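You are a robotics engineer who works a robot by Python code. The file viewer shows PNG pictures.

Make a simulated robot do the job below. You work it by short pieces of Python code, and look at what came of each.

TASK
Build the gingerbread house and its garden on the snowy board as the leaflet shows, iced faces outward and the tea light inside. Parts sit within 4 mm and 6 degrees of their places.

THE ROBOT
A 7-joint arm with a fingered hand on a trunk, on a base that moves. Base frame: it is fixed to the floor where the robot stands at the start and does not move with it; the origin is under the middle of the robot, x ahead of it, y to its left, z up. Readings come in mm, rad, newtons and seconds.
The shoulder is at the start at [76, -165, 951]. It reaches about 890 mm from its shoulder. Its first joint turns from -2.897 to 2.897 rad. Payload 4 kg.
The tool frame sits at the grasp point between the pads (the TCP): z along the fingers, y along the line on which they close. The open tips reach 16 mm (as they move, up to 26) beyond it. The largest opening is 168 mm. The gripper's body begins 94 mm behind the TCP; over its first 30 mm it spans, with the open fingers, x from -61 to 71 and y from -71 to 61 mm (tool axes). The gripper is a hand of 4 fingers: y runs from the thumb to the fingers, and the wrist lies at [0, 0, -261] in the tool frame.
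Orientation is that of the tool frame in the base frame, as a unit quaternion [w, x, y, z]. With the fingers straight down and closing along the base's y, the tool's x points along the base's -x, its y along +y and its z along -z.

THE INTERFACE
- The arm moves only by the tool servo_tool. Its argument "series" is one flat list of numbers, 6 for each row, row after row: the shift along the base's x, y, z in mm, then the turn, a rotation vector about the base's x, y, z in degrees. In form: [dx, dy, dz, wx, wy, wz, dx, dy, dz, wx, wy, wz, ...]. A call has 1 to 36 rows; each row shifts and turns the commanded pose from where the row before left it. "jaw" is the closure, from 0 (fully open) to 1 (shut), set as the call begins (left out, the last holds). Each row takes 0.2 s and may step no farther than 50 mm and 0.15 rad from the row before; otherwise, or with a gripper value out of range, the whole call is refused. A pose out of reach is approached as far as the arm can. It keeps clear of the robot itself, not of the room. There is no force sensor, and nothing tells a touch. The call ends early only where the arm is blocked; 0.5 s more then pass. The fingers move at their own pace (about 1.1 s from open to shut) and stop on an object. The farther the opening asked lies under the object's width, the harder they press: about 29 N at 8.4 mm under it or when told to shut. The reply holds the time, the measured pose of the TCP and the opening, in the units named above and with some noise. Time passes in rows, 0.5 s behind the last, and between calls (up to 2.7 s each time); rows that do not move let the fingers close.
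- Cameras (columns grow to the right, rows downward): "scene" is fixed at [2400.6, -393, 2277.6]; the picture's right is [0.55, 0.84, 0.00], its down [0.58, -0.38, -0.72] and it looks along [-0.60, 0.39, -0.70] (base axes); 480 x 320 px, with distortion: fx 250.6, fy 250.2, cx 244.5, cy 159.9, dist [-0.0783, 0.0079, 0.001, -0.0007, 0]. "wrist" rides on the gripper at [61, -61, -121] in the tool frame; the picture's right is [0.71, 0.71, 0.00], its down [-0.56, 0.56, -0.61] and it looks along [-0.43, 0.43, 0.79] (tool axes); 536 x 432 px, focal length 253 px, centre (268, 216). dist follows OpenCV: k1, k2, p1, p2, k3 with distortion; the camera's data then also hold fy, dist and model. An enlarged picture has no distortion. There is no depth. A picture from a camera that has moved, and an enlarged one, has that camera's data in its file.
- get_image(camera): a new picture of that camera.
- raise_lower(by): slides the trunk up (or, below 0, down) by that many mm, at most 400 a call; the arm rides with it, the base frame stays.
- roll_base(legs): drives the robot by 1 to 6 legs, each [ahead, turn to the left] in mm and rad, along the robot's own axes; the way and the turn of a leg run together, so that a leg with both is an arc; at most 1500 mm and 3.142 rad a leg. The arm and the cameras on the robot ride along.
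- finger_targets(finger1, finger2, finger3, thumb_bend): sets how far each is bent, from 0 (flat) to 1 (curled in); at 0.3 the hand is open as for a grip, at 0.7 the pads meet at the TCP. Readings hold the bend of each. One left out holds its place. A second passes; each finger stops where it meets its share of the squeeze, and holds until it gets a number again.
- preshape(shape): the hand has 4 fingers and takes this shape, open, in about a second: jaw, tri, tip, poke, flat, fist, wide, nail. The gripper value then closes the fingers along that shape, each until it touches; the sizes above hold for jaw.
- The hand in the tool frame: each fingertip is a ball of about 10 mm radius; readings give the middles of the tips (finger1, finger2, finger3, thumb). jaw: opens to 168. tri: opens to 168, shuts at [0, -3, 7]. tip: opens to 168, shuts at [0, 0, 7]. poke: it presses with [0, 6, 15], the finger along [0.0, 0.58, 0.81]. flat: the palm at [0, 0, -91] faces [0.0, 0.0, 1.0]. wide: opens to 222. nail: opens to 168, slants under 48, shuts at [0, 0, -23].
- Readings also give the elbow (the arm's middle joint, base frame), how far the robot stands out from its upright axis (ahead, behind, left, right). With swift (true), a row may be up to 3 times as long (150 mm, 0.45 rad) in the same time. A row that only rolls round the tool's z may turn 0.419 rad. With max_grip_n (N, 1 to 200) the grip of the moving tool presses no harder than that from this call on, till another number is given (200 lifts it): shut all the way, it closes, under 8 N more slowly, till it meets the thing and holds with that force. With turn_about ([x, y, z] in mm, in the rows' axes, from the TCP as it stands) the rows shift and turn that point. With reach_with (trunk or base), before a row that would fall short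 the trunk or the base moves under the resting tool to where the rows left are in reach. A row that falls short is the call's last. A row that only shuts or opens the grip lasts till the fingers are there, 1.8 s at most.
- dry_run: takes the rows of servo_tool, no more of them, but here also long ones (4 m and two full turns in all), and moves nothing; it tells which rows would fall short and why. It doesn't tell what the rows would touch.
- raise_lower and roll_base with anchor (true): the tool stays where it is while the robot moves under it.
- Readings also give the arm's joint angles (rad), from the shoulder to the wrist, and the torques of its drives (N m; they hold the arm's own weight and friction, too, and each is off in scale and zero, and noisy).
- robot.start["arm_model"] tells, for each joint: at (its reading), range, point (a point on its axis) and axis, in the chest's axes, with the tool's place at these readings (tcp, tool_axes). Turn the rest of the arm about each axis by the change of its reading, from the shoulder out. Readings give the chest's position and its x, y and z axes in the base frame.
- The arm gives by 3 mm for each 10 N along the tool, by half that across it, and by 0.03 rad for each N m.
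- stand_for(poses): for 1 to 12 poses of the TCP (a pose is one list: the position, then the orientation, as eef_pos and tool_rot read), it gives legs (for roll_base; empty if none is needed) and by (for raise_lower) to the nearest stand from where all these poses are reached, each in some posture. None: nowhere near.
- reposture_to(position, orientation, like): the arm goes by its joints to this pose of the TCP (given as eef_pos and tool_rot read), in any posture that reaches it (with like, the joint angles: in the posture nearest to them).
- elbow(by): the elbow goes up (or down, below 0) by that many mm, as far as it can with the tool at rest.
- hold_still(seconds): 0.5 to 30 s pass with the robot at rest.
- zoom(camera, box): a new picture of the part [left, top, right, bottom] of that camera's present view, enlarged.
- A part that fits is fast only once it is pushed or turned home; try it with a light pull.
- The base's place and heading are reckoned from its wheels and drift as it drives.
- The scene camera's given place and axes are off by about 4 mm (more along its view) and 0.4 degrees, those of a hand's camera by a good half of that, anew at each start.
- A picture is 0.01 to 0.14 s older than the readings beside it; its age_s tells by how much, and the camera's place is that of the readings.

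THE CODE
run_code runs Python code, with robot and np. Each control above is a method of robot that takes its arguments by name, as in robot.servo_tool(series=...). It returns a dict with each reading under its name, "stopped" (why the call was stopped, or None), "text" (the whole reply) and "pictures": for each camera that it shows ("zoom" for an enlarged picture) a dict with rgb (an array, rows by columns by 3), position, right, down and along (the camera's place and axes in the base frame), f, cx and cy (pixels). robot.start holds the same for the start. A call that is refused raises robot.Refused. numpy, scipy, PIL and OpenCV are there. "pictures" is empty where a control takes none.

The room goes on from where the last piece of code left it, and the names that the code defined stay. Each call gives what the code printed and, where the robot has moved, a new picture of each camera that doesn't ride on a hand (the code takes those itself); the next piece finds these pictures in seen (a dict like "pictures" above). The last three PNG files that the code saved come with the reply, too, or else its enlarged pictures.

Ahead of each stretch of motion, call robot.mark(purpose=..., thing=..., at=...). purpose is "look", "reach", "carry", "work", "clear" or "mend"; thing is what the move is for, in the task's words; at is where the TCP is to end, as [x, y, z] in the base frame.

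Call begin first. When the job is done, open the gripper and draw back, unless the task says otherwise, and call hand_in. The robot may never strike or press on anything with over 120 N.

Request:
begin()

```text
The code runs in /workdir/runs/start0.
time: 0.0
eef_pos: [270.6, -381.5, 1069.5]
tool_rot: [0.0, 0.0, 1.0, 0.0]
gripper_width: 168.2
shape: jaw
bend: [0.3, 0.3, 0.3, 0.3]
fingertips: [[93.4, -0.2, 7.0], [-0.4, 92.5, 6.3], [-92.4, -0.1, 7.1], [0.7, -93.0, 7.3]]
joint angles: [1.471, -0.522, -0.099, 1.67, -0.442, 1.571, -2.08]
joint torques: [-0.22, -0.12, -7.21, -6.06, -0.05, 0.01, 0.04]
elbow: [83.0, -170.4, 1294.6]
trunk travel left (down, up): [-514.0, 76.0]
robot x, y, heading: [2.3, 2.4, 0.0]
stands out: [375.0, 255.0, 267.0, 487.0]
chest position: [-0.1, 0.7, 1029.8]
chest axes: [[1.0, 0.0, 0.0], [0.0, 1.0, 0.0001], [0.0, -0.0001, 1.0]]
at 0 s; pictures: scene
```

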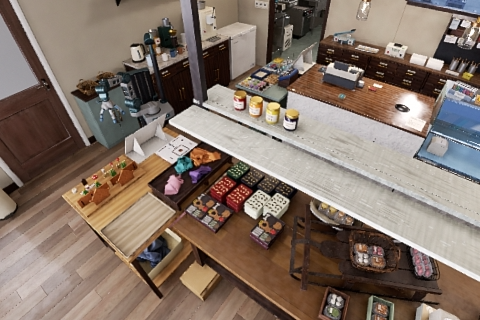

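```python
print(robot.start.keys())
for k,v in robot.start.items():
    if k not in('pictures',): print(k, v)
from PIL import Image
def save(p,name,scale=1):
    im=Image.fromarray(np.asarray(p['rgb']).astype(np.uint8))
    if scale!=1: im=im.resize((int(im.width*scale),int(im.height*scale)),Image.LANCZOS)
    im.save(name)
def cam(p): return {k:(np.round(v,4) if k!='rgb' else v.shape) if not isinstance(v,str) else v for k,v in p.items()}
z=robot.zoom(camera='scene',box=[50,100,230,260]); p=z['pictures']['zoom']; print(cam(p)); save(p,'z1.png')
w=robot.get_image(camera='wrist'); pw=w['pictures']['wrist']; print(cam(pw)); save(pw,'w1.png',2)
```

```text
dict_keys(['stopped', 'text', 'time', 'eef_pos', 'tool_rot', 'gripper_width', 'shape', 'bend', 'fingertips', 'joint angles', 'joint torques', 'elbow', 'trunk travel left (down, up)', 'robot x, y, heading', 'stands out', 'chest position', 'chest axes', 'pictures', 'arm_model'])
stopped None
text time: 0.0
eef_pos: [270.6, -381.5, 1069.5]
tool_rot: [0.0, 0.0, 1.0, 0.0]
gripper_width: 168.2
shape: jaw
bend: [0.3, 0.3, 0.3, 0.3]
fingertips: [[93.4, -0.2, 7.0], [-0.4, 92.5, 6.3], [-92.4, -0.1, 7.1], [0.7, -93.0, 7.3]]
joint angles: [1.471, -0.522, -0.099, 1.67, -0.442, 1.571, -2.08]
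joint torques: [-0.22, -0.12, -7.21, -6.06, -0.05, 0.01, 0.04]
elbow: [83.0, -170.4, 1294.6]
trunk travel left (down, up): [-514.0, 76.0]
robot x, y, heading: [2.3, 2.4, 0.0]
stands out: [375.0, 255.0, 267.0, 487.0]
chest position: [-0.1, 0.7, 1029.8]
chest axes: [[1.0, 0.0, 0.0], [0.0, 1.0, 0.0001], [0.0, -0.0001, 1.0]]
time 0.0
eef_pos [270.6, -381.5, 1069.5]
tool_rot [0.0, 0.0, 1.0, 0.0]
gripper_width 168.2
shape jaw
bend [0.3, 0.3, 0.3, 0.3]
fingertips [[93.4, -0.2, 7.0], [-0.4, 92.5, 6.3], [-92.4, -0.1, 7.1], [0.7, -93.0, 7.3]]
joint angles [1.471, -0.522, -0.099, 1.67, -0.442, 1.571, -2.08]
joint torques [-0.22, -0.12, -7.21, -6.06, -0.05, 0.01, 0.04]
elbow [83.0, -170.4, 1294.6]
trunk travel left (down, up) [-514.0, 76.0]
robot x, y, heading [2.3, 2.4, 0.0]
stands out [375.0, 255.0, 267.0, 487.0]
chest position [-0.1, 0.7, 1029.8]
chest axes [[1.0, 0.0, 0.0], [0.0, 1.0, 0.0001], [0.0, -0.0001, 1.0]]
arm_model {'at': [1.47184, -0.52185, -0.09913, 1.66993, -0.44104, 1.57062, -2.07991], 'range': [[-2.86234, 2.86234], [-2.35619, 2.35619], [-1.46608, 2.05949], [0.03491, 2.56563], [-1.46608, 1.46608], [-2.00713, 2.00713], [-3.00197, 3.00197]], 'point': [[60.0, 0.1, -159.7], [76.4, -165.1, -79.7], [76.4, -165.1, 0.1], [82.1, -173.1, 264.6], [205.2, -345.1, 300.6], [270.6, -381.6, 300.6], [270.6, -381.6, 230.6]], 'axis': [[0.0, -0.0001, -1.0], [0.0, -0.0001, -1.0], [0.8134, 0.5816, -0.0001], [0.8134, 0.5816, -0.0001], [-0.0001, 0.0, -1.0], [0.4873, 0.8732, 0.0], [0.0, -0.0001, -1.0]], 'slides': [False, False, False, False, False, False, False], 'tcp': [270.6, -381.7, 39.8], 'tool_axes': [[-1.0, -0.0001, 0.0], [-0.0001, 1.0, -0.0001], [0.0, -0.0001, -1.0]]}
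{'position': array([2400.6, -393. , 2277.6]), 'right': array([0.5473, 0.8369, 0.    ]), 'down': array([ 0.5827, -0.381 , -0.7178]), 'along': array([-0.6008,  0.3929, -0.6962]), 'f': np.float64(471.9), 'cx': np.float64(448.2), 'cy': np.float64(119.6), 'age_s': np.float64(0.025), 'rgb': (320, 480, 3)}
{'position': array([ 210.4, -441.7, 1189.9]), 'right': array([-7.085e-01,  7.057e-01,  2.000e-04]), 'down': array([0.5571, 0.5592, 0.614 ]), 'along': array([ 0.4332,  0.435 , -0.7893]), 'f': np.float64(252.7), 'cx': np.float64(268.0), 'cy': np.float64(216.0), 'age_s': np.float64(0.02), 'rgb': (432, 536, 3)}
at 0 s; pictures: z1.png, w1.png
```

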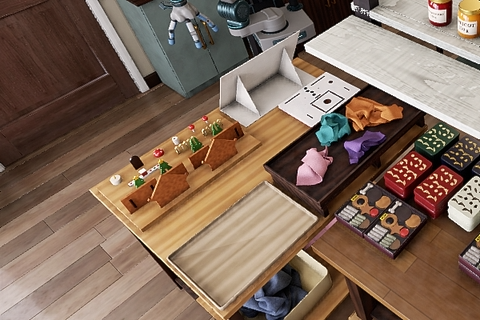

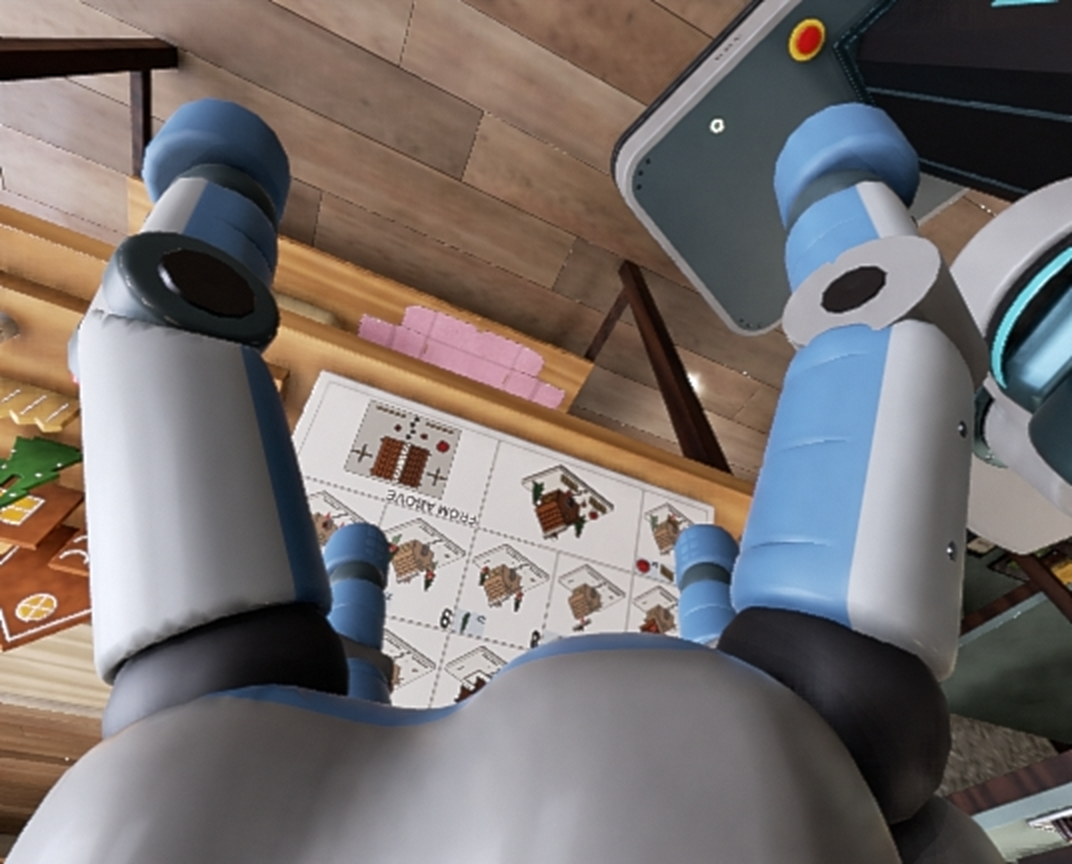

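```python
def zm(camera,box,name,scale=2):
    z=robot.zoom(camera=camera,box=box); p=z['pictures']['zoom']; save(p,name,scale); return p
p1=zm('scene',[65,155,145,215],'z1.png',2); print(cam(p1))
p2=zm('scene',[120,110,200,170],'z2.png',2); print(cam(p2))
p3=zm('wrist',[140,170,380,360],'z3.png',2); print(cam(p3))
```

```text
{'position': array([2400.6, -393. , 2277.6]), 'right': array([0.5473, 0.8369, 0.    ]), 'down': array([ 0.5827, -0.381 , -0.7178]), 'along': array([-0.6008,  0.3929, -0.6962]), 'f': np.float64(1276.7), 'cx': np.float64(974.0), 'cy': np.float64(26.6), 'age_s': np.float64(0.025), 'rgb': (320, 480, 3)}
{'position': array([2400.6, -393. , 2277.6]), 'right': array([0.5473, 0.8369, 0.    ]), 'down': array([ 0.5827, -0.381 , -0.7178]), 'along': array([-0.6008,  0.3929, -0.6962]), 'f': np.float64(1305.4), 'cx': np.float64(687.5), 'cy': np.float64(266.6), 'age_s': np.float64(0.025), 'rgb': (320, 480, 3)}
{'position': array([ 210.4, -441.7, 1189.9]), 'right': array([-7.085e-01,  7.057e-01,  2.000e-04]), 'down': array([0.5571, 0.5592, 0.614 ]), 'along': array([ 0.4332,  0.435 , -0.7893]), 'f': np.float64(564.4), 'cx': np.float64(285.9), 'cy': np.float64(106.6), 'age_s': np.float64(0.02), 'rgb': (432, 536, 3)}
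at 0 s; pictures: z1.png, z2.png, z3.png
```

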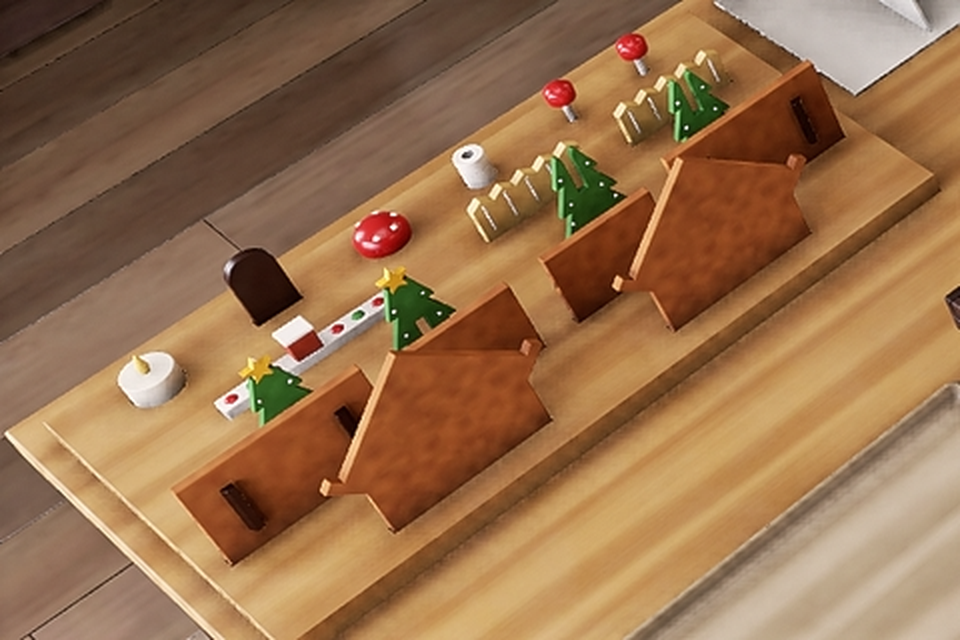

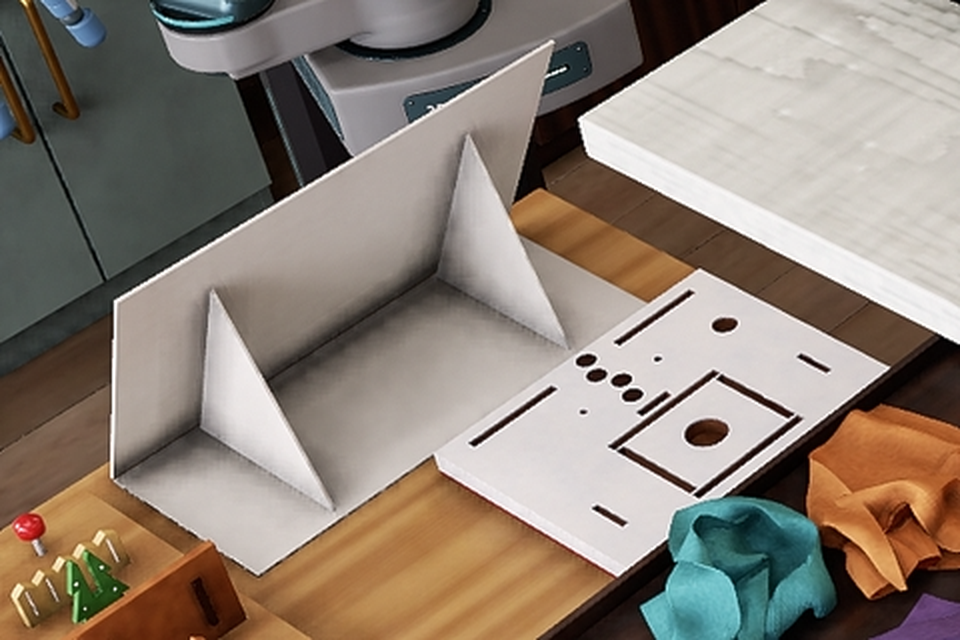

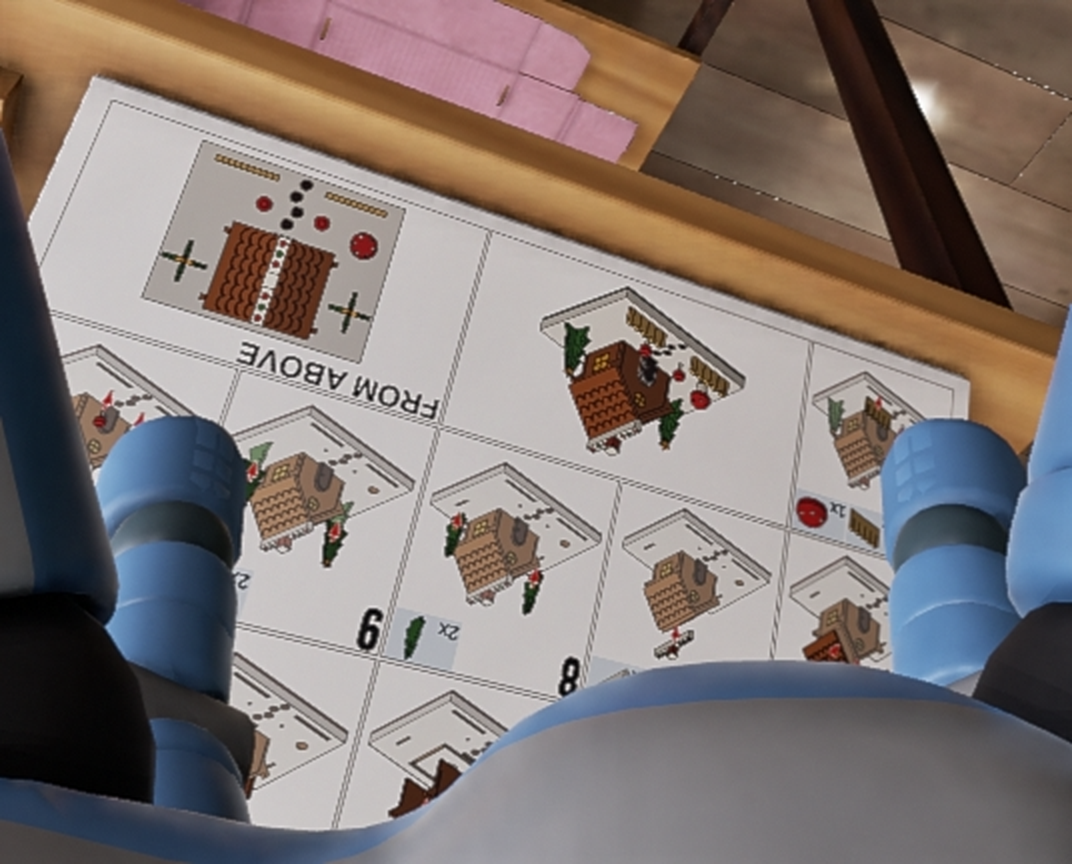

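```python
def ray(p,u,v):
    d=np.array(p['along'])+np.array(p['right'])*(u-p['cx'])/p['f']+np.array(p['down'])*(v-p['cy'])/p['f']
    return np.array(p['position'],float), d/np.linalg.norm(d)
def tri(*rs):
    A=np.zeros((3,3));b=np.zeros(3)
    for o,d in rs:
        M=np.eye(3)-np.outer(d,d);A+=M;b+=M@o
    X=np.linalg.solve(A,b)
    return X,[float(np.linalg.norm(np.cross(X-o,d))) for o,d in rs]
def onz(p,u,v,z):
    o,d=ray(p,u,v); return o+d*(z-o[2])/d[2]
def proj(p,X):
    r=np.array(X,float)-np.array(p['position']); a=r@np.array(p['along'])
    return np.array([p['cx']+p['f']*(r@np.array(p['right']))/a, p['cy']+p['f']*(r@np.array(p['down']))/a])
np.set_printoptions(precision=2,suppress=True,linewidth=150)
print(tri(ray(p2,113/2,478/2),ray(p3,95/2,76/2)))
def zmr(camera,box,name,scale=2):
    z=robot.zoom(camera=camera,box=box); p=z['pictures']['zoom']
    im=Image.fromarray(np.asarray(p['rgb']).astype(np.uint8)); im=im.resize((int(im.width*scale),int(im.height*scale)),Image.LANCZOS).rotate(180); im.save(name); return p
pa=zmr('wrist',[160,190,250,262],'z1.png')
pb=zmr('wrist',[245,220,325,284],'z2.png')
pc=zmr('wrist',[180,250,300,346],'z3.png')
```

```text
(array([ 505.32, -405.91,  806.55]), [5.186506351694745, 5.18650635169482])
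at 0 s; pictures: z1.png, z2.png, z3.png
```

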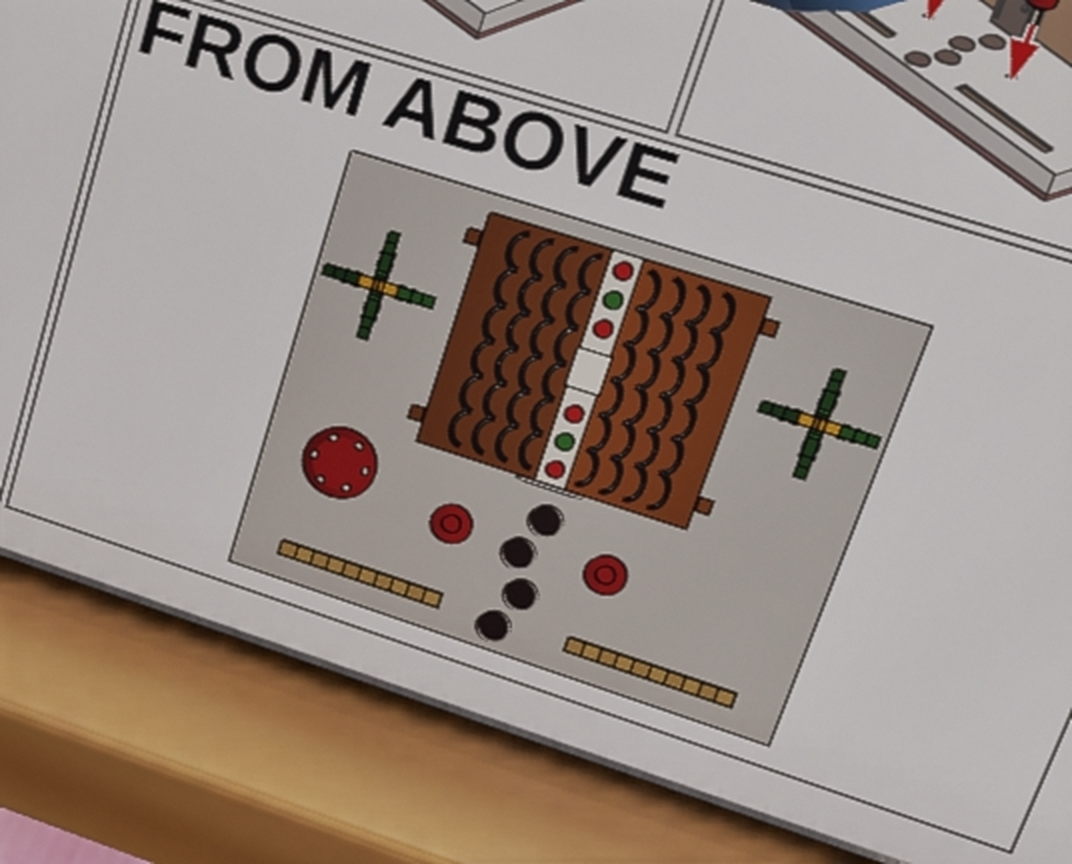

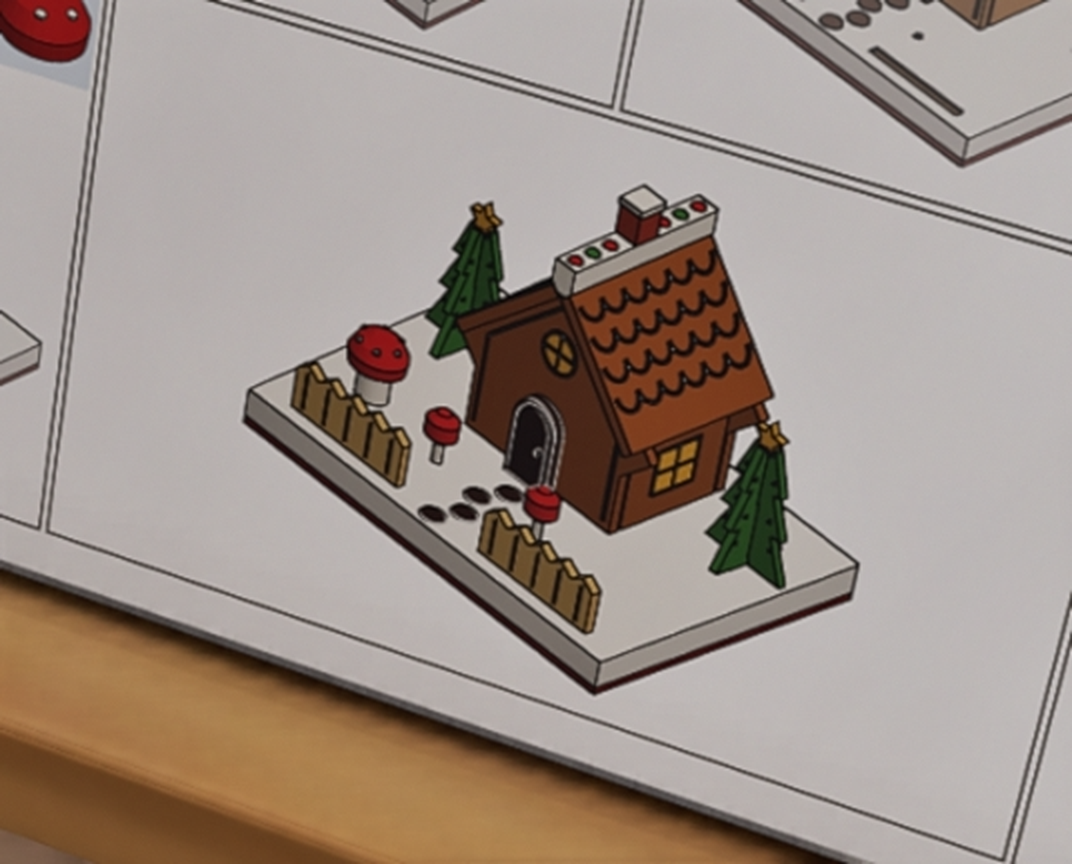

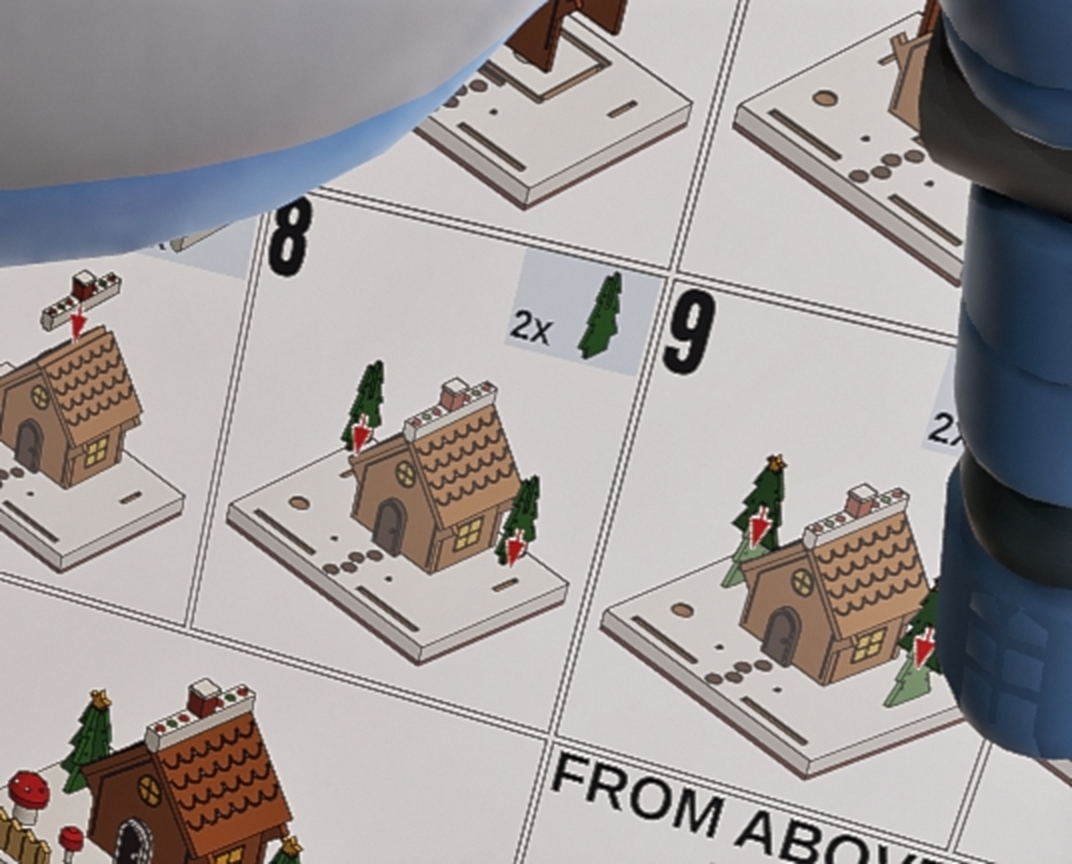

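```python
for zt in (760,800):
  print('z',zt)
  for n,p,u,v in [('leaf BR',p2,113,478),('stand back R',p2,260,575),('stand back L?',p2,525,238),('table corner',p2,541,188),
                ('rack far L',p1,940,190),('rack near L',p1,690,15),('rack near R',p1,46,425),('table cornerR',p1,5,433)]:
    print(n,onz(p,u/2,v/2,zt))
  for n,p,u,v in [('b1',p2,435,455),('b2',p2,698,268),('b3',p2,889,369),('b4',p2,617,563),('tl',p2,706,432)]:
    print(n,onz(p,u/2,v/2,zt+20))
  for n,p,u,v in [('tea',p1,152,385),('door',p1,275,312),('gable1',p1,395,530),('gable1',p1,552,420),('gable2',p1,675,330),('gable2',p1,811,232)]:
    print(n,onz(p,u/2,v/2,zt+20))
  for n,u,v in [('leaf BR',95,76),('leaf BL',970,382)]:
    print(n,onz(p3,u/2,v/2,zt))
print(tri(ray(p2,541/2,188/2),ray(pw,755/2,483/2)))
p4=zm('scene',[60,10,240,200],'z1.png',2)
p5=zm('scene',[0,110,300,320],'z2.png',2)
```

```text
z 760
leaf BR [ 444.79 -400.98  760.  ]
stand back R [ 631.   -329.99  760.  ]
stand back L? [315.9   10.46 760.  ]
table corner [248.54  51.04 760.  ]
rack far L [ 777.69 -306.02  760.  ]
rack near L [ 454.16 -423.38  760.  ]
rack near R [ 650.04 -935.01  760.  ]
table cornerR [ 641.79 -961.14  760.  ]
b1 [ 590.91 -164.39  780.  ]
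b2 [473.82 122.6  780.  ]
b3 [699.95 207.54 780.  ]
b4 [799.56 -83.5  780.  ]
tl [689.57  39.94 780.  ]
tea [ 674.29 -858.26  780.  ]
door [ 647.12 -770.94  780.  ]
gable1 [ 912.69 -730.77  780.  ]
gable1 [ 871.14 -616.68  780.  ]
gable2 [ 832.42 -520.    780.  ]
gable2 [ 788.16 -405.92  780.  ]
leaf BR [ 541.16 -407.39  760.  ]
leaf BL [374.72  31.45 760.  ]
z 800
leaf BR [ 496.34 -400.77  800.  ]
stand back R [ 677.64 -331.65  800.  ]
stand back L? [370.84  -0.18 800.  ]
table corner [305.26  39.34 800.  ]
rack far L [ 820.46 -308.31  800.  ]
rack near L [ 505.46 -422.58  800.  ]
rack near R [ 696.18 -920.72  800.  ]
table cornerR [ 688.15 -946.17  800.  ]
b1 [ 639.24 -170.5   820.  ]
b2 [525.28 108.83 820.  ]
b3 [745.38 191.5  820.  ]
b4 [842.32 -91.77 820.  ]
tl [735.27  28.37 820.  ]
tea [ 720.4  -845.83  820.  ]
door [ 693.96 -760.85  820.  ]
gable1 [ 952.43 -721.75  820.  ]
gable1 [ 912.  -610.7  820. ]
gable2 [ 874.31 -516.61  820.  ]
gable2 [ 831.23 -405.58  820.  ]
leaf BR [ 510.38 -410.59  800.  ]
leaf BL [359.43 -12.58 800.  ]
(array([308.75,  27.26, 785.89]), [18.62422891484096, 18.624228914840913])
at 0 s; pictures: z1.png, z2.png
```

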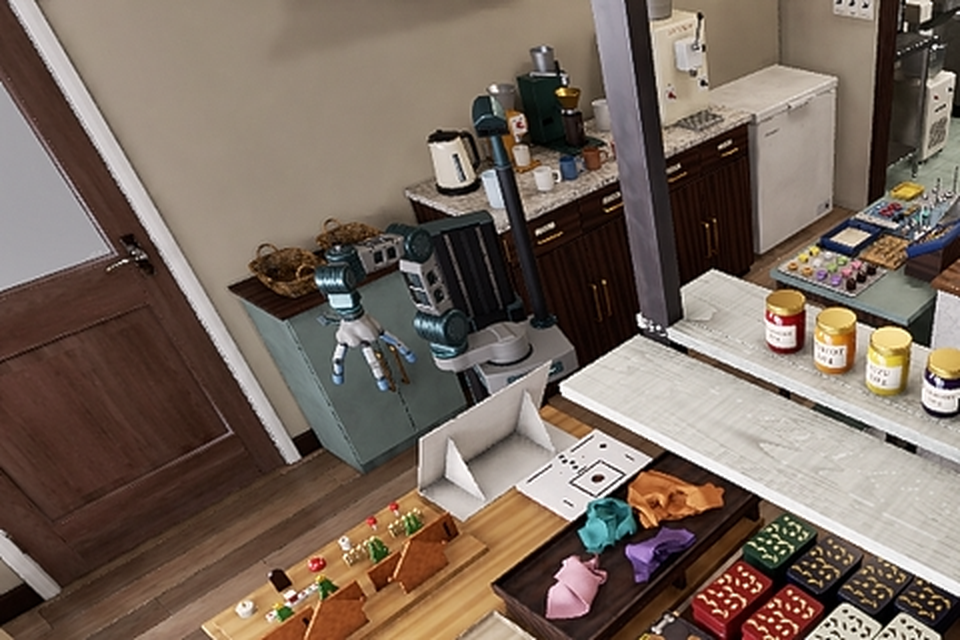

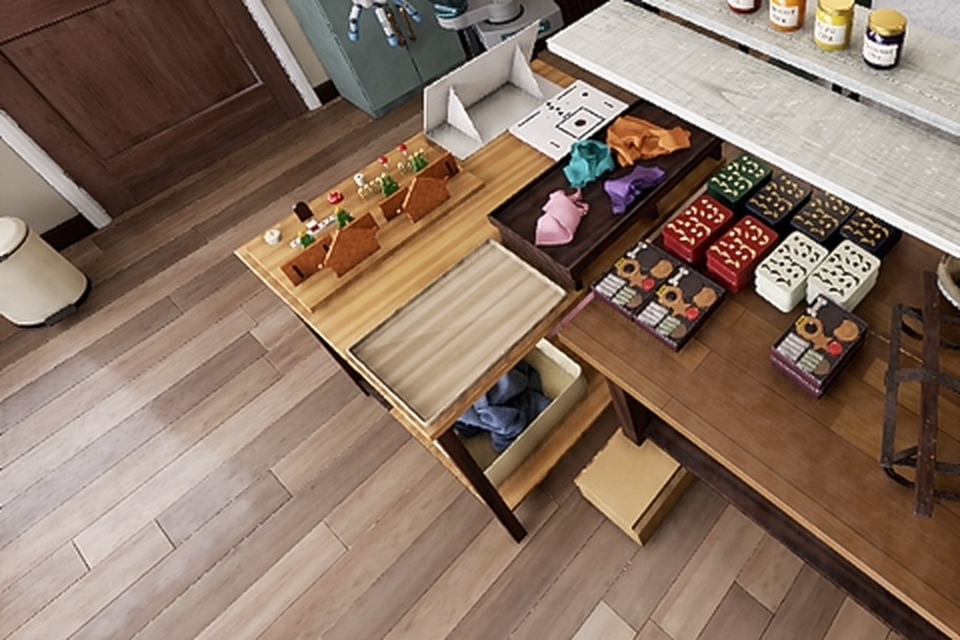

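```python
n=np.array([0.932,0.362,0]); l=np.array([-0.362,0.932,0])
def uv(X): return np.array([X@n,X@l,X[2]])
def onplane(p,u,v,nn,c):
    o,d=ray(p,u,v); return o+d*(c-o@nn)/(d@nn)
BR=onz(p2,113/2,478/2,808); print(uv(BR))
print('top R',uv(onplane(p2,113/2,300/2,l,BR@l)))
BL=onz(p3,970/2,382/2,808); BRw=onz(p3,95/2,76/2,808);print(uv(BL),uv(BRw))
print('top L',uv(onplane(p2,552/2,41/2,l,BR@l+BL@l-BRw@l)))
for zz in (150,250,350):
    print(zz,[onz(pw,u/2,v/2,zz) for u,v in [(612,165),(750,335),(760,0)]])
print('legs',[uv(onz(pw,u/2,v/2,0)) for u,v in [(630,262),(175,55)]])
print('legs scene',[uv(onz(p5,u/2,v/2,0)) for u,v in [(520,540),(640,445)]])
w=robot.get_image(camera='wrist'); pw=w['pictures']['wrist']
pd=zm('wrist',[356,216,536,432],'z1.png',2)
pe=zm('wrist',[0,130,150,360],'z2.png',2)
pf=zm('scene',[150,60,260,180],'z3.png',2)
```

```text
[ 327.13 -556.89  808.  ]
top R [ 467.33 -556.89 1062.73]
[ 324.4  -148.94  808.  ] [ 321.08 -565.79  808.  ]
top L [ 473.92 -140.03 1065.86]
150 [array([ 240.6 , -212.27,  150.  ]), array([240.53, 276.54, 150.  ]), array([ -72.13, -228.2 ,  150.  ])]
250 [array([ 237.7 , -234.33,  250.  ]), array([237.63, 207.47, 250.  ]), array([ -44.96, -248.73,  250.  ])]
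350 [array([ 234.79, -256.4 ,  350.  ]), array([234.73, 138.4 , 350.  ]), array([ -17.79, -269.26,  350.  ])]
legs [array([ 326.77, -116.01,    0.  ]), array([  333.89, -1100.9 ,     0.  ])]
legs scene [array([ 1133.42, -1109.49,     0.  ]), array([1233.39, -689.03,    0.  ])]
at 0 s; pictures: z1.png, z2.png, z3.png
```

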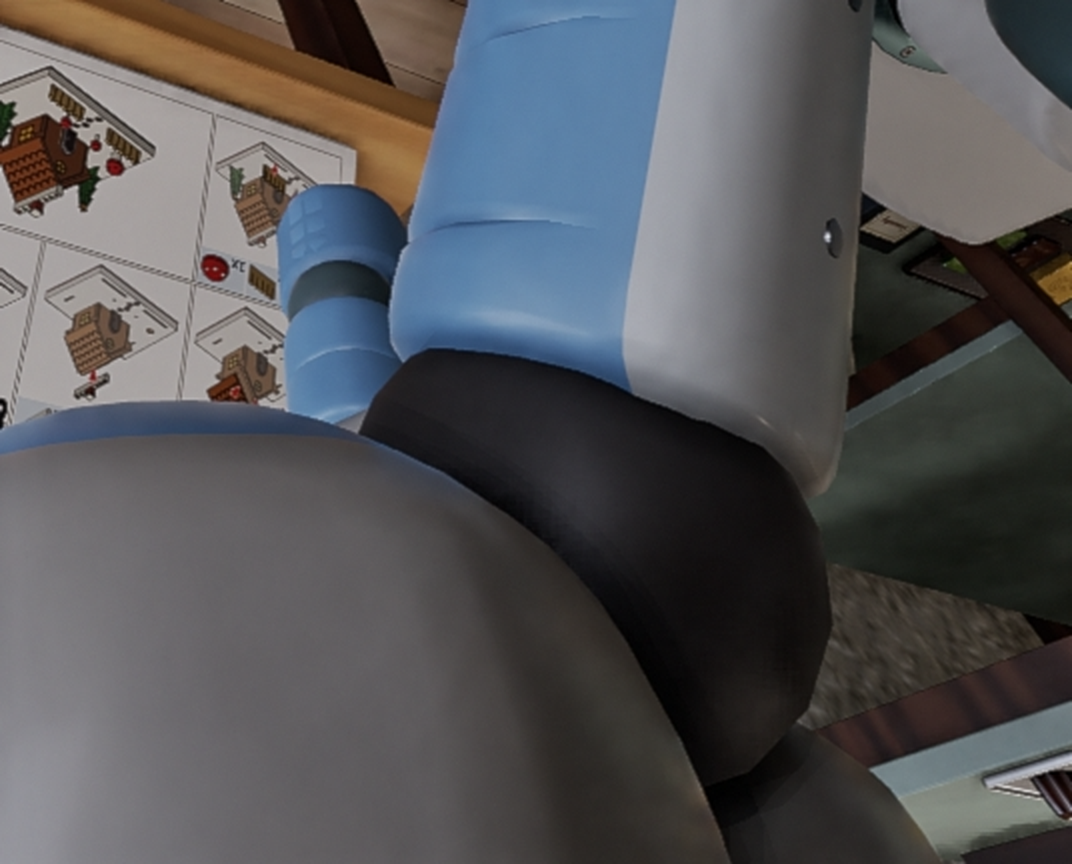

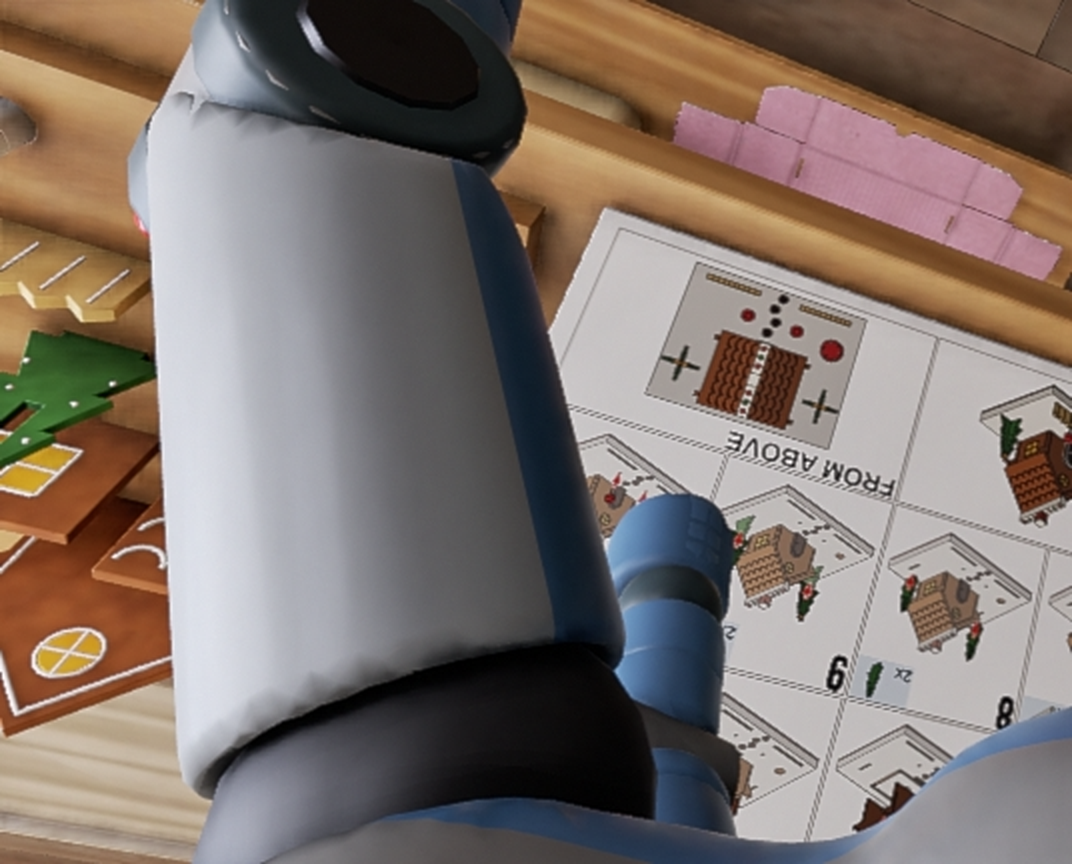

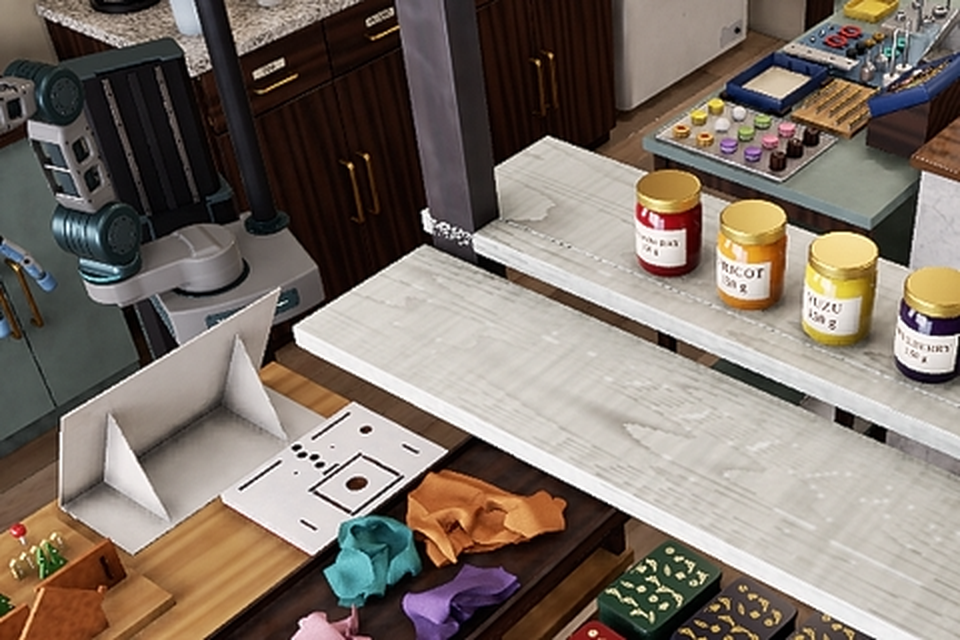

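```python
print(cam(pf))
for zz in (900,1000,1100,1200,1400,1600,1800):
    a=onz(pf,295/2,322/2,zz); b=onz(pf,422/2,247/2,zz); c=onz(pf,900/2,625/2,zz); j=onz(pf,668/2,265/2,zz+30)
    print(zz,uv(a),uv(b),uv(c),'jar d',33*((j-pf['position'])@pf['along'])/pf['f'])
print('cabinet',uv(onz(p4,362/2,473/2,0)),uv(onz(p4,300/2,460/2,0)),uv(onz(p4,745/2,275/2,0)), 'bin',uv(onz(p5,60/2,320/2,0)))
for uu in (300,330,360): print('lower shelf',uu,uv(onplane(pw,590/2,362/2,n,uu)),uv(onplane(pw,130/2,180/2,n,uu)))
print('table edge',uv(onz(pw,755/2,483/2,808)),uv(onz(pw,0,205/2,808)),uv(onz(pw,290/2,318/2,808)))
from scipy.spatial.transform import Rotation as Rot
def W(u,v,z): return u*n+v*l+np.array([0,0,z])
def quat(R): 
    q=Rot.from_matrix(R).as_quat(); return [float(q[3]),float(q[0]),float(q[1]),float(q[2])]
R0=np.diag([-1.,1,-1])
def Rz(a): return Rot.from_euler('z',a,degrees=True).as_matrix()
def pose(u,v,z,a): return [float(x) for x in W(u,v,z)]+quat(Rz(a)@R0)
for ps in ([pose(365,-1049,850,21),pose(695,-240,850,21)],
           [pose(620,-945,960,21),pose(745,-240,980,21)],
           [pose(620,-945,960,21),pose(745,-240,980,21),pose(700,-115,980,21),pose(540,-1020,950,21)],
           [pose(800,-500,900,21)],[pose(900,-600,900,21)]):
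    r=robot.stand_for(poses=ps); print(r['text'])
```

```text
{'position': array([2400.6, -393. , 2277.6]), 'right': array([0.55, 0.84, 0.  ]), 'down': array([ 0.58, -0.38, -0.72]), 'along': array([-0.6 ,  0.39, -0.7 ]), 'f': np.float64(652.2), 'cx': np.float64(345.3), 'cy': np.float64(266.9), 'age_s': np.float64(0.025), 'rgb': (320, 480, 3)}
900 [359.97 -49.1  900.  ] [369.9  270.07 900.  ] [1617.3   -58.65  900.  ] jar d 124.36719230057875
1000 [ 485.92 -135.21 1000.  ] [ 495.13  160.8  1000.  ] [1651.99 -144.06 1000.  ] jar d 115.13840094553431
1100 [ 611.87 -221.31 1100.  ] [ 620.37   51.52 1100.  ] [1686.67 -229.48 1100.  ] jar d 105.90960959048986
1200 [ 737.83 -307.42 1200.  ] [ 745.6   -57.75 1200.  ] [1721.35 -314.89 1200.  ] jar d 96.68081823544544
1400 [ 989.73 -479.63 1400.  ] [ 996.06 -276.3  1400.  ] [1790.72 -485.71 1400.  ] jar d 78.2232355253566
1600 [1241.64 -651.84 1600.  ] [1246.52 -494.85 1600.  ] [1860.08 -656.54 1600.  ] jar d 59.76565281526774
1800 [1493.54 -824.05 1800.  ] [1496.99 -713.4  1800.  ] [1929.45 -827.36 1800.  ] jar d 41.30807010517888
cabinet [-954.46 -253.97    0.  ] [-1257.84  -363.88     0.  ] [-708.78 2126.95    0.  ] bin [ -877.09 -1619.55     0.  ]
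lower shelf 300 [ 300.   -297.22  638.12] [ 300.   -810.98  641.07]
lower shelf 330 [ 330.   -275.54  575.37] [ 330.   -847.73  578.66]
lower shelf 360 [ 360.   -253.87  512.62] [ 360.   -884.48  516.24]
table edge [ 277.02 -132.33  808.  ] [ 275.12 -797.73  808.  ] [ 281.29 -598.31  808.  ]
legs: [[0.0, -1.052], [604.7, 0.0], [0.0, 2.623]]
by: 0.0
legs: None
by: None
legs: None
by: None
legs: [[0.0, 0.588], [811.2, 0.0], [0.0, -0.326]]
by: 0.0
legs: None
by: None
at 0 s; pictures: scene
```

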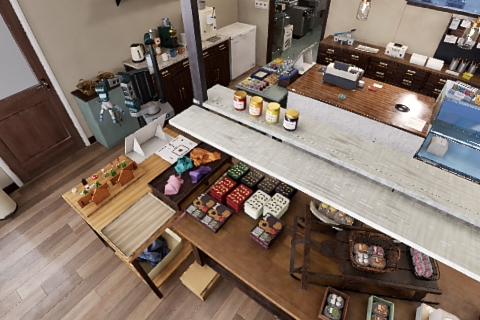

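```python
import pickle, cv2
from scipy.spatial.transform import Slerp
def Rq(q): return Rot.from_quat([q[1],q[2],q[3],q[0]]).as_matrix()
S={'r':robot.start,'P':np.array(robot.start['eef_pos'],float),'R':Rq(robot.start['tool_rot'])}
def upd(r,sync=False,show=True):
    S['r']=r
    if sync: S['P']=np.array(r['eef_pos'],float); S['R']=Rq(r['tool_rot'])
    if show:
        e=np.array(r['eef_pos'])-S['P']; er=Rot.from_matrix(Rq(r['tool_rot'])@S['R'].T).as_rotvec(degrees=True)
        print('t',r['time'],'pos',r['eef_pos'],'err',e,'rot err',er,'w',r['gripper_width'],'stop',r['stopped'],'q',r['joint angles'],'trunk',r['trunk travel left (down, up)'])
    return r
def plan(wps,step=35.,rstep=6.,blend=0.,ease=True,P0=None,Rs=None):
    """wps: list of (pos,R[,step]); returns list of poses"""
    P=[S['P'] if P0 is None else P0]+[np.array(w[0],float) for w in wps]
    Rm=[S['R'] if Rs is None else Rs]+[w[1] for w in wps]
    T=[0.]
    for i in range(1,len(P)):
        st=wps[i-1][2] if len(wps[i-1])>2 else step
        a=np.degrees(Rot.from_matrix(Rm[i]@Rm[i-1].T).magnitude())
        T.append(T[-1]+max(np.linalg.norm(P[i]-P[i-1])/st,a/rstep,1e-3))
    T=np.array(T); sl=Slerp(T,Rot.from_matrix(np.array(Rm))); P=np.array(P)
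    # moving average over time rounds the corners and eases both ends
    w_=(1.5 if ease else 0.)+blend
    N=int(np.ceil(T[-1]+w_-1e-6)); N=max(N,1); out=[]
    for k in range(1,N+1):
        t=k*(T[-1]+w_)/N
        ts=np.clip(t-np.linspace(0,w_,9),0,T[-1])
        pp=np.array([np.interp(ts,T,P[:,j]) for j in range(3)]).mean(1)
        out.append((pp,sl(ts).mean().as_matrix()))
    return out
def rows_of(poses,P0=None,Rs=None):
    p=S['P'] if P0 is None else P0; R=S['R'] if Rs is None else Rs; rows=[]
    for pp,RR in poses:
        rows.append(list(pp-p)+list(Rot.from_matrix(RR@R.T).as_rotvec(degrees=True))); p,R=pp,RR
    return rows
def flat(rows): return [float(round(x,4)) for r in rows for x in r]
def go(wps,jaw=None,grip=None,show=True,**kw):
    poses=plan(wps,**kw); r=None
    for i in range(0,len(poses),36):
        ch=poses[i:i+36]; a={}
        if i==0 and jaw is not None: a['jaw']=float(jaw)
        if i==0 and grip is not None: a['max_grip_n']=grip
        r=robot.servo_tool(series=flat(rows_of(ch)),**a)
        S['P'],S['R']=ch[-1]
        upd(r,show=show)
        if r['stopped']:
            print(r['text']); upd(r,sync=True,show=False); break
    return r
def dry(wps):
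    r=robot.dry_run(series=flat(rows_of([(np.array(w[0],float),w[1]) for w in wps]))); print(r['text']); return r
Pc=np.array([210.4,-441.7,1266.]); az=35.
ax=np.array([np.sin(np.radians(az)),-np.cos(np.radians(az)),0])
Rl=Rot.from_rotvec(ax*23,degrees=True).as_matrix()@Rz(az-45)@R0
Pl=Pc-Rl@np.array([61,-61,-121.]); print(Pl,Rl@np.array([-.43,.43,.79]))
robot.mark(purpose='look',thing='leaflet',at=[float(x) for x in Pl])
upd(robot.raise_lower(by=75),sync=True)
go([(Pl,Rl)])
pw1=robot.get_image(camera='wrist')['pictures']['wrist']; save(pw1,'w1.png',2); print(cam(pw1))
```

```text
[ 314.18 -369.03 1188.33] [ 0.71  0.5  -0.49]
t 1.4 pos [271.3, -381.0, 1143.8] err [0. 0. 0.] rot err [0. 0. 0.] w 168.2 stop None q [1.473, -0.532, -0.099, 1.672, -0.405, 1.569, -2.107] trunk [-589.0, 1.0]
t 4.1 pos [314.8, -369.2, 1189.5] err [ 0.62 -0.17  1.17] rot err [-0.28  0.5  -0.28] w 168.2 stop None q [2.187, -1.529, 0.557, 0.658, 1.042, 2.007, -3.025] trunk [-589.0, 1.0]
{'position': array([ 210.9, -440.6, 1266.8]), 'right': array([-0.57,  0.82, -0.  ]), 'down': array([0.4 , 0.28, 0.87]), 'along': array([ 0.71,  0.5 , -0.49]), 'f': np.float64(252.7), 'cx': np.float64(268.0), 'cy': np.float64(216.0), 'age_s': np.float64(0.039), 'rgb': (432, 536, 3)}
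at 4 s; pictures: scene, w1.png
```

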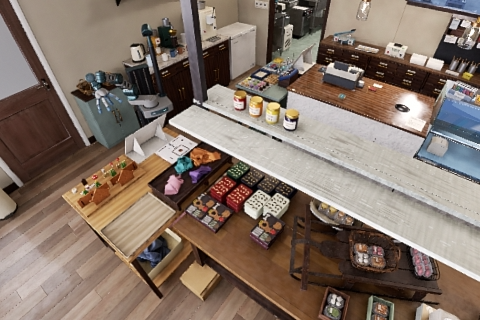

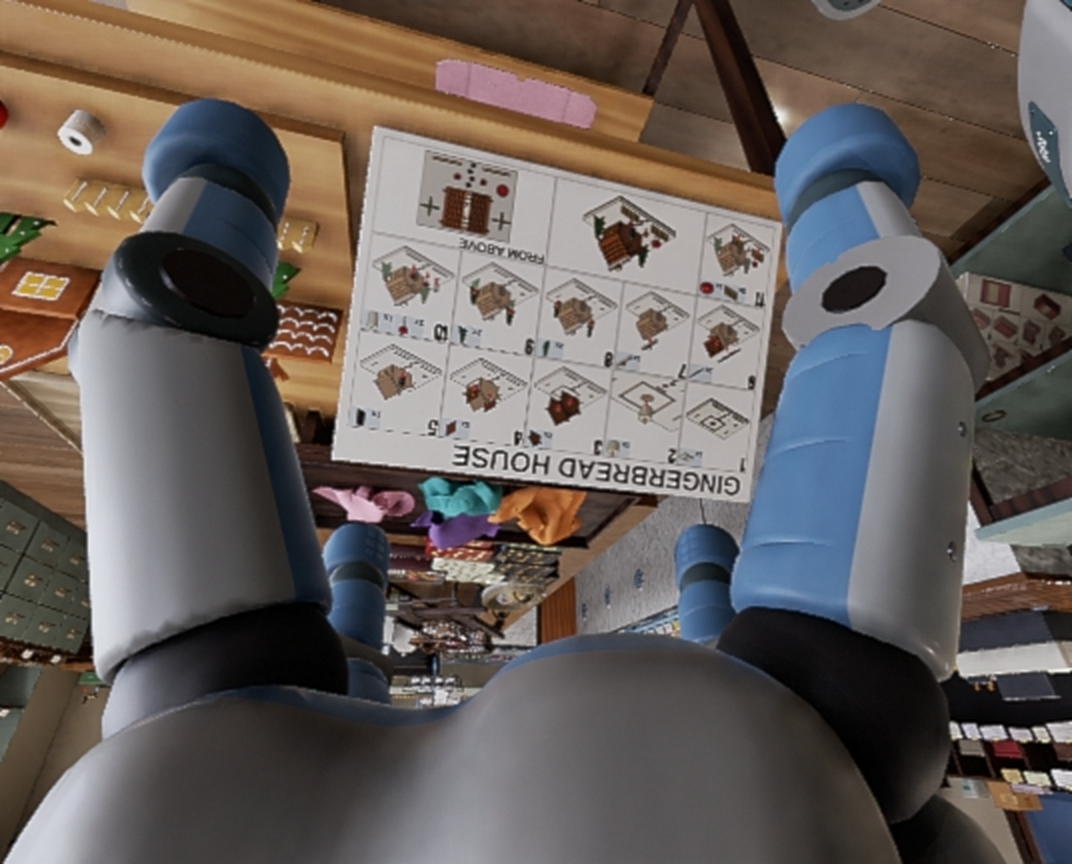

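```python
la=zmr('wrist',[296,180,386,252],'z1.png')
lb=zmr('wrist',[222,170,312,242],'z2.png')
lc=zmr('wrist',[165,160,255,232],'z3.png')
```

```text
at 4 s; pictures: z1.png, z2.png, z3.png
```

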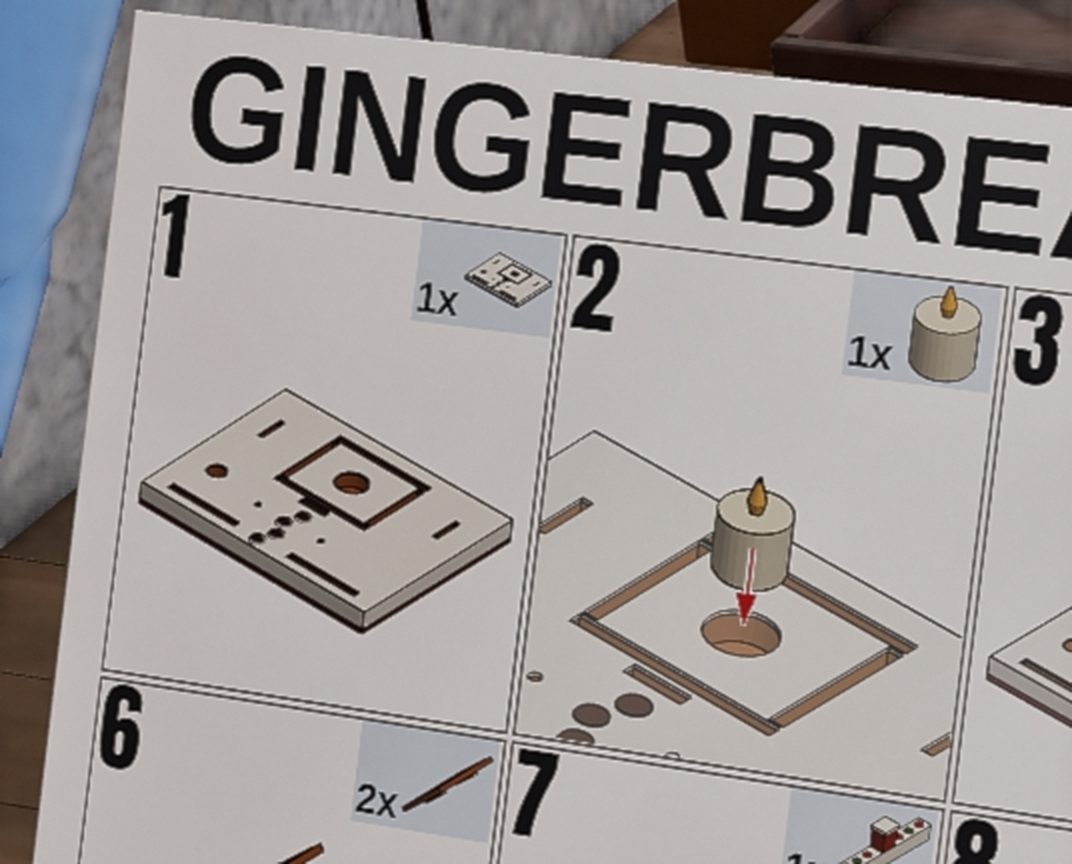

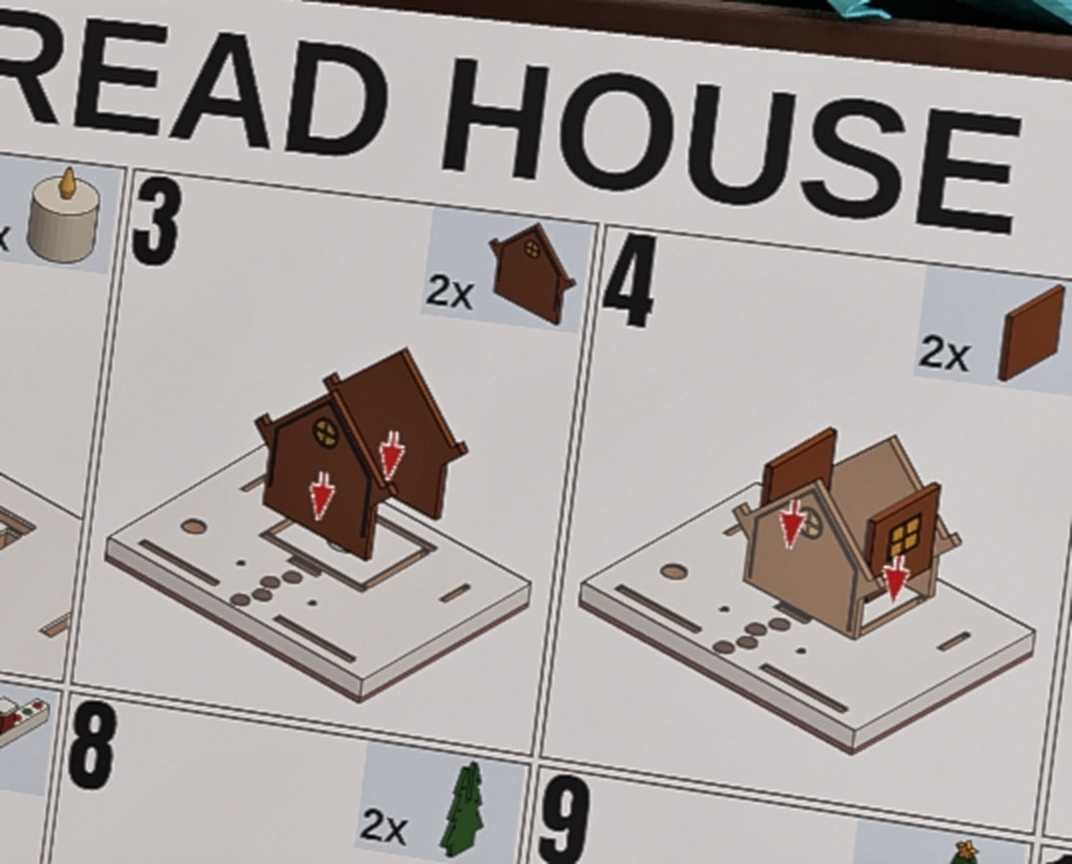

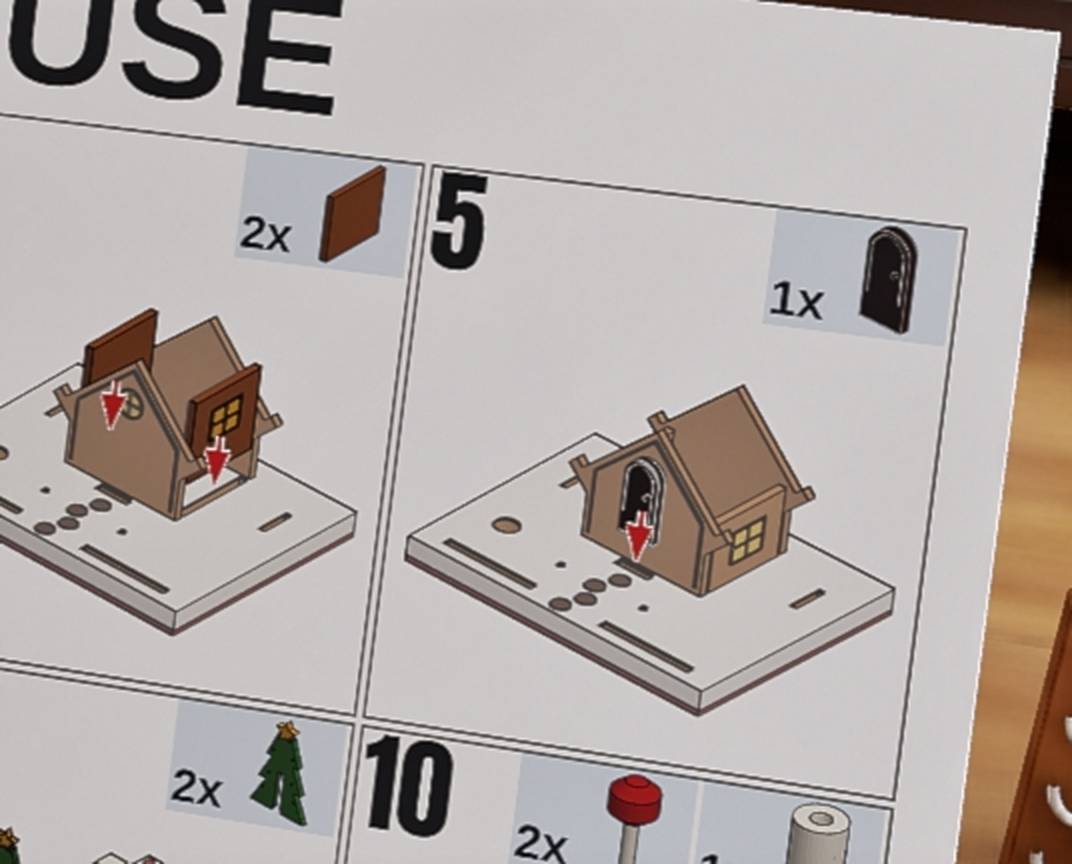

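```python
ld=zmr('wrist',[302,125,392,197],'z1.png')
le=zmr('wrist',[175,108,265,180],'z2.png')
lf=zmr('wrist',[305,92,395,164],'z3.png')
```

```text
at 4 s; pictures: z1.png, z2.png, z3.png
```

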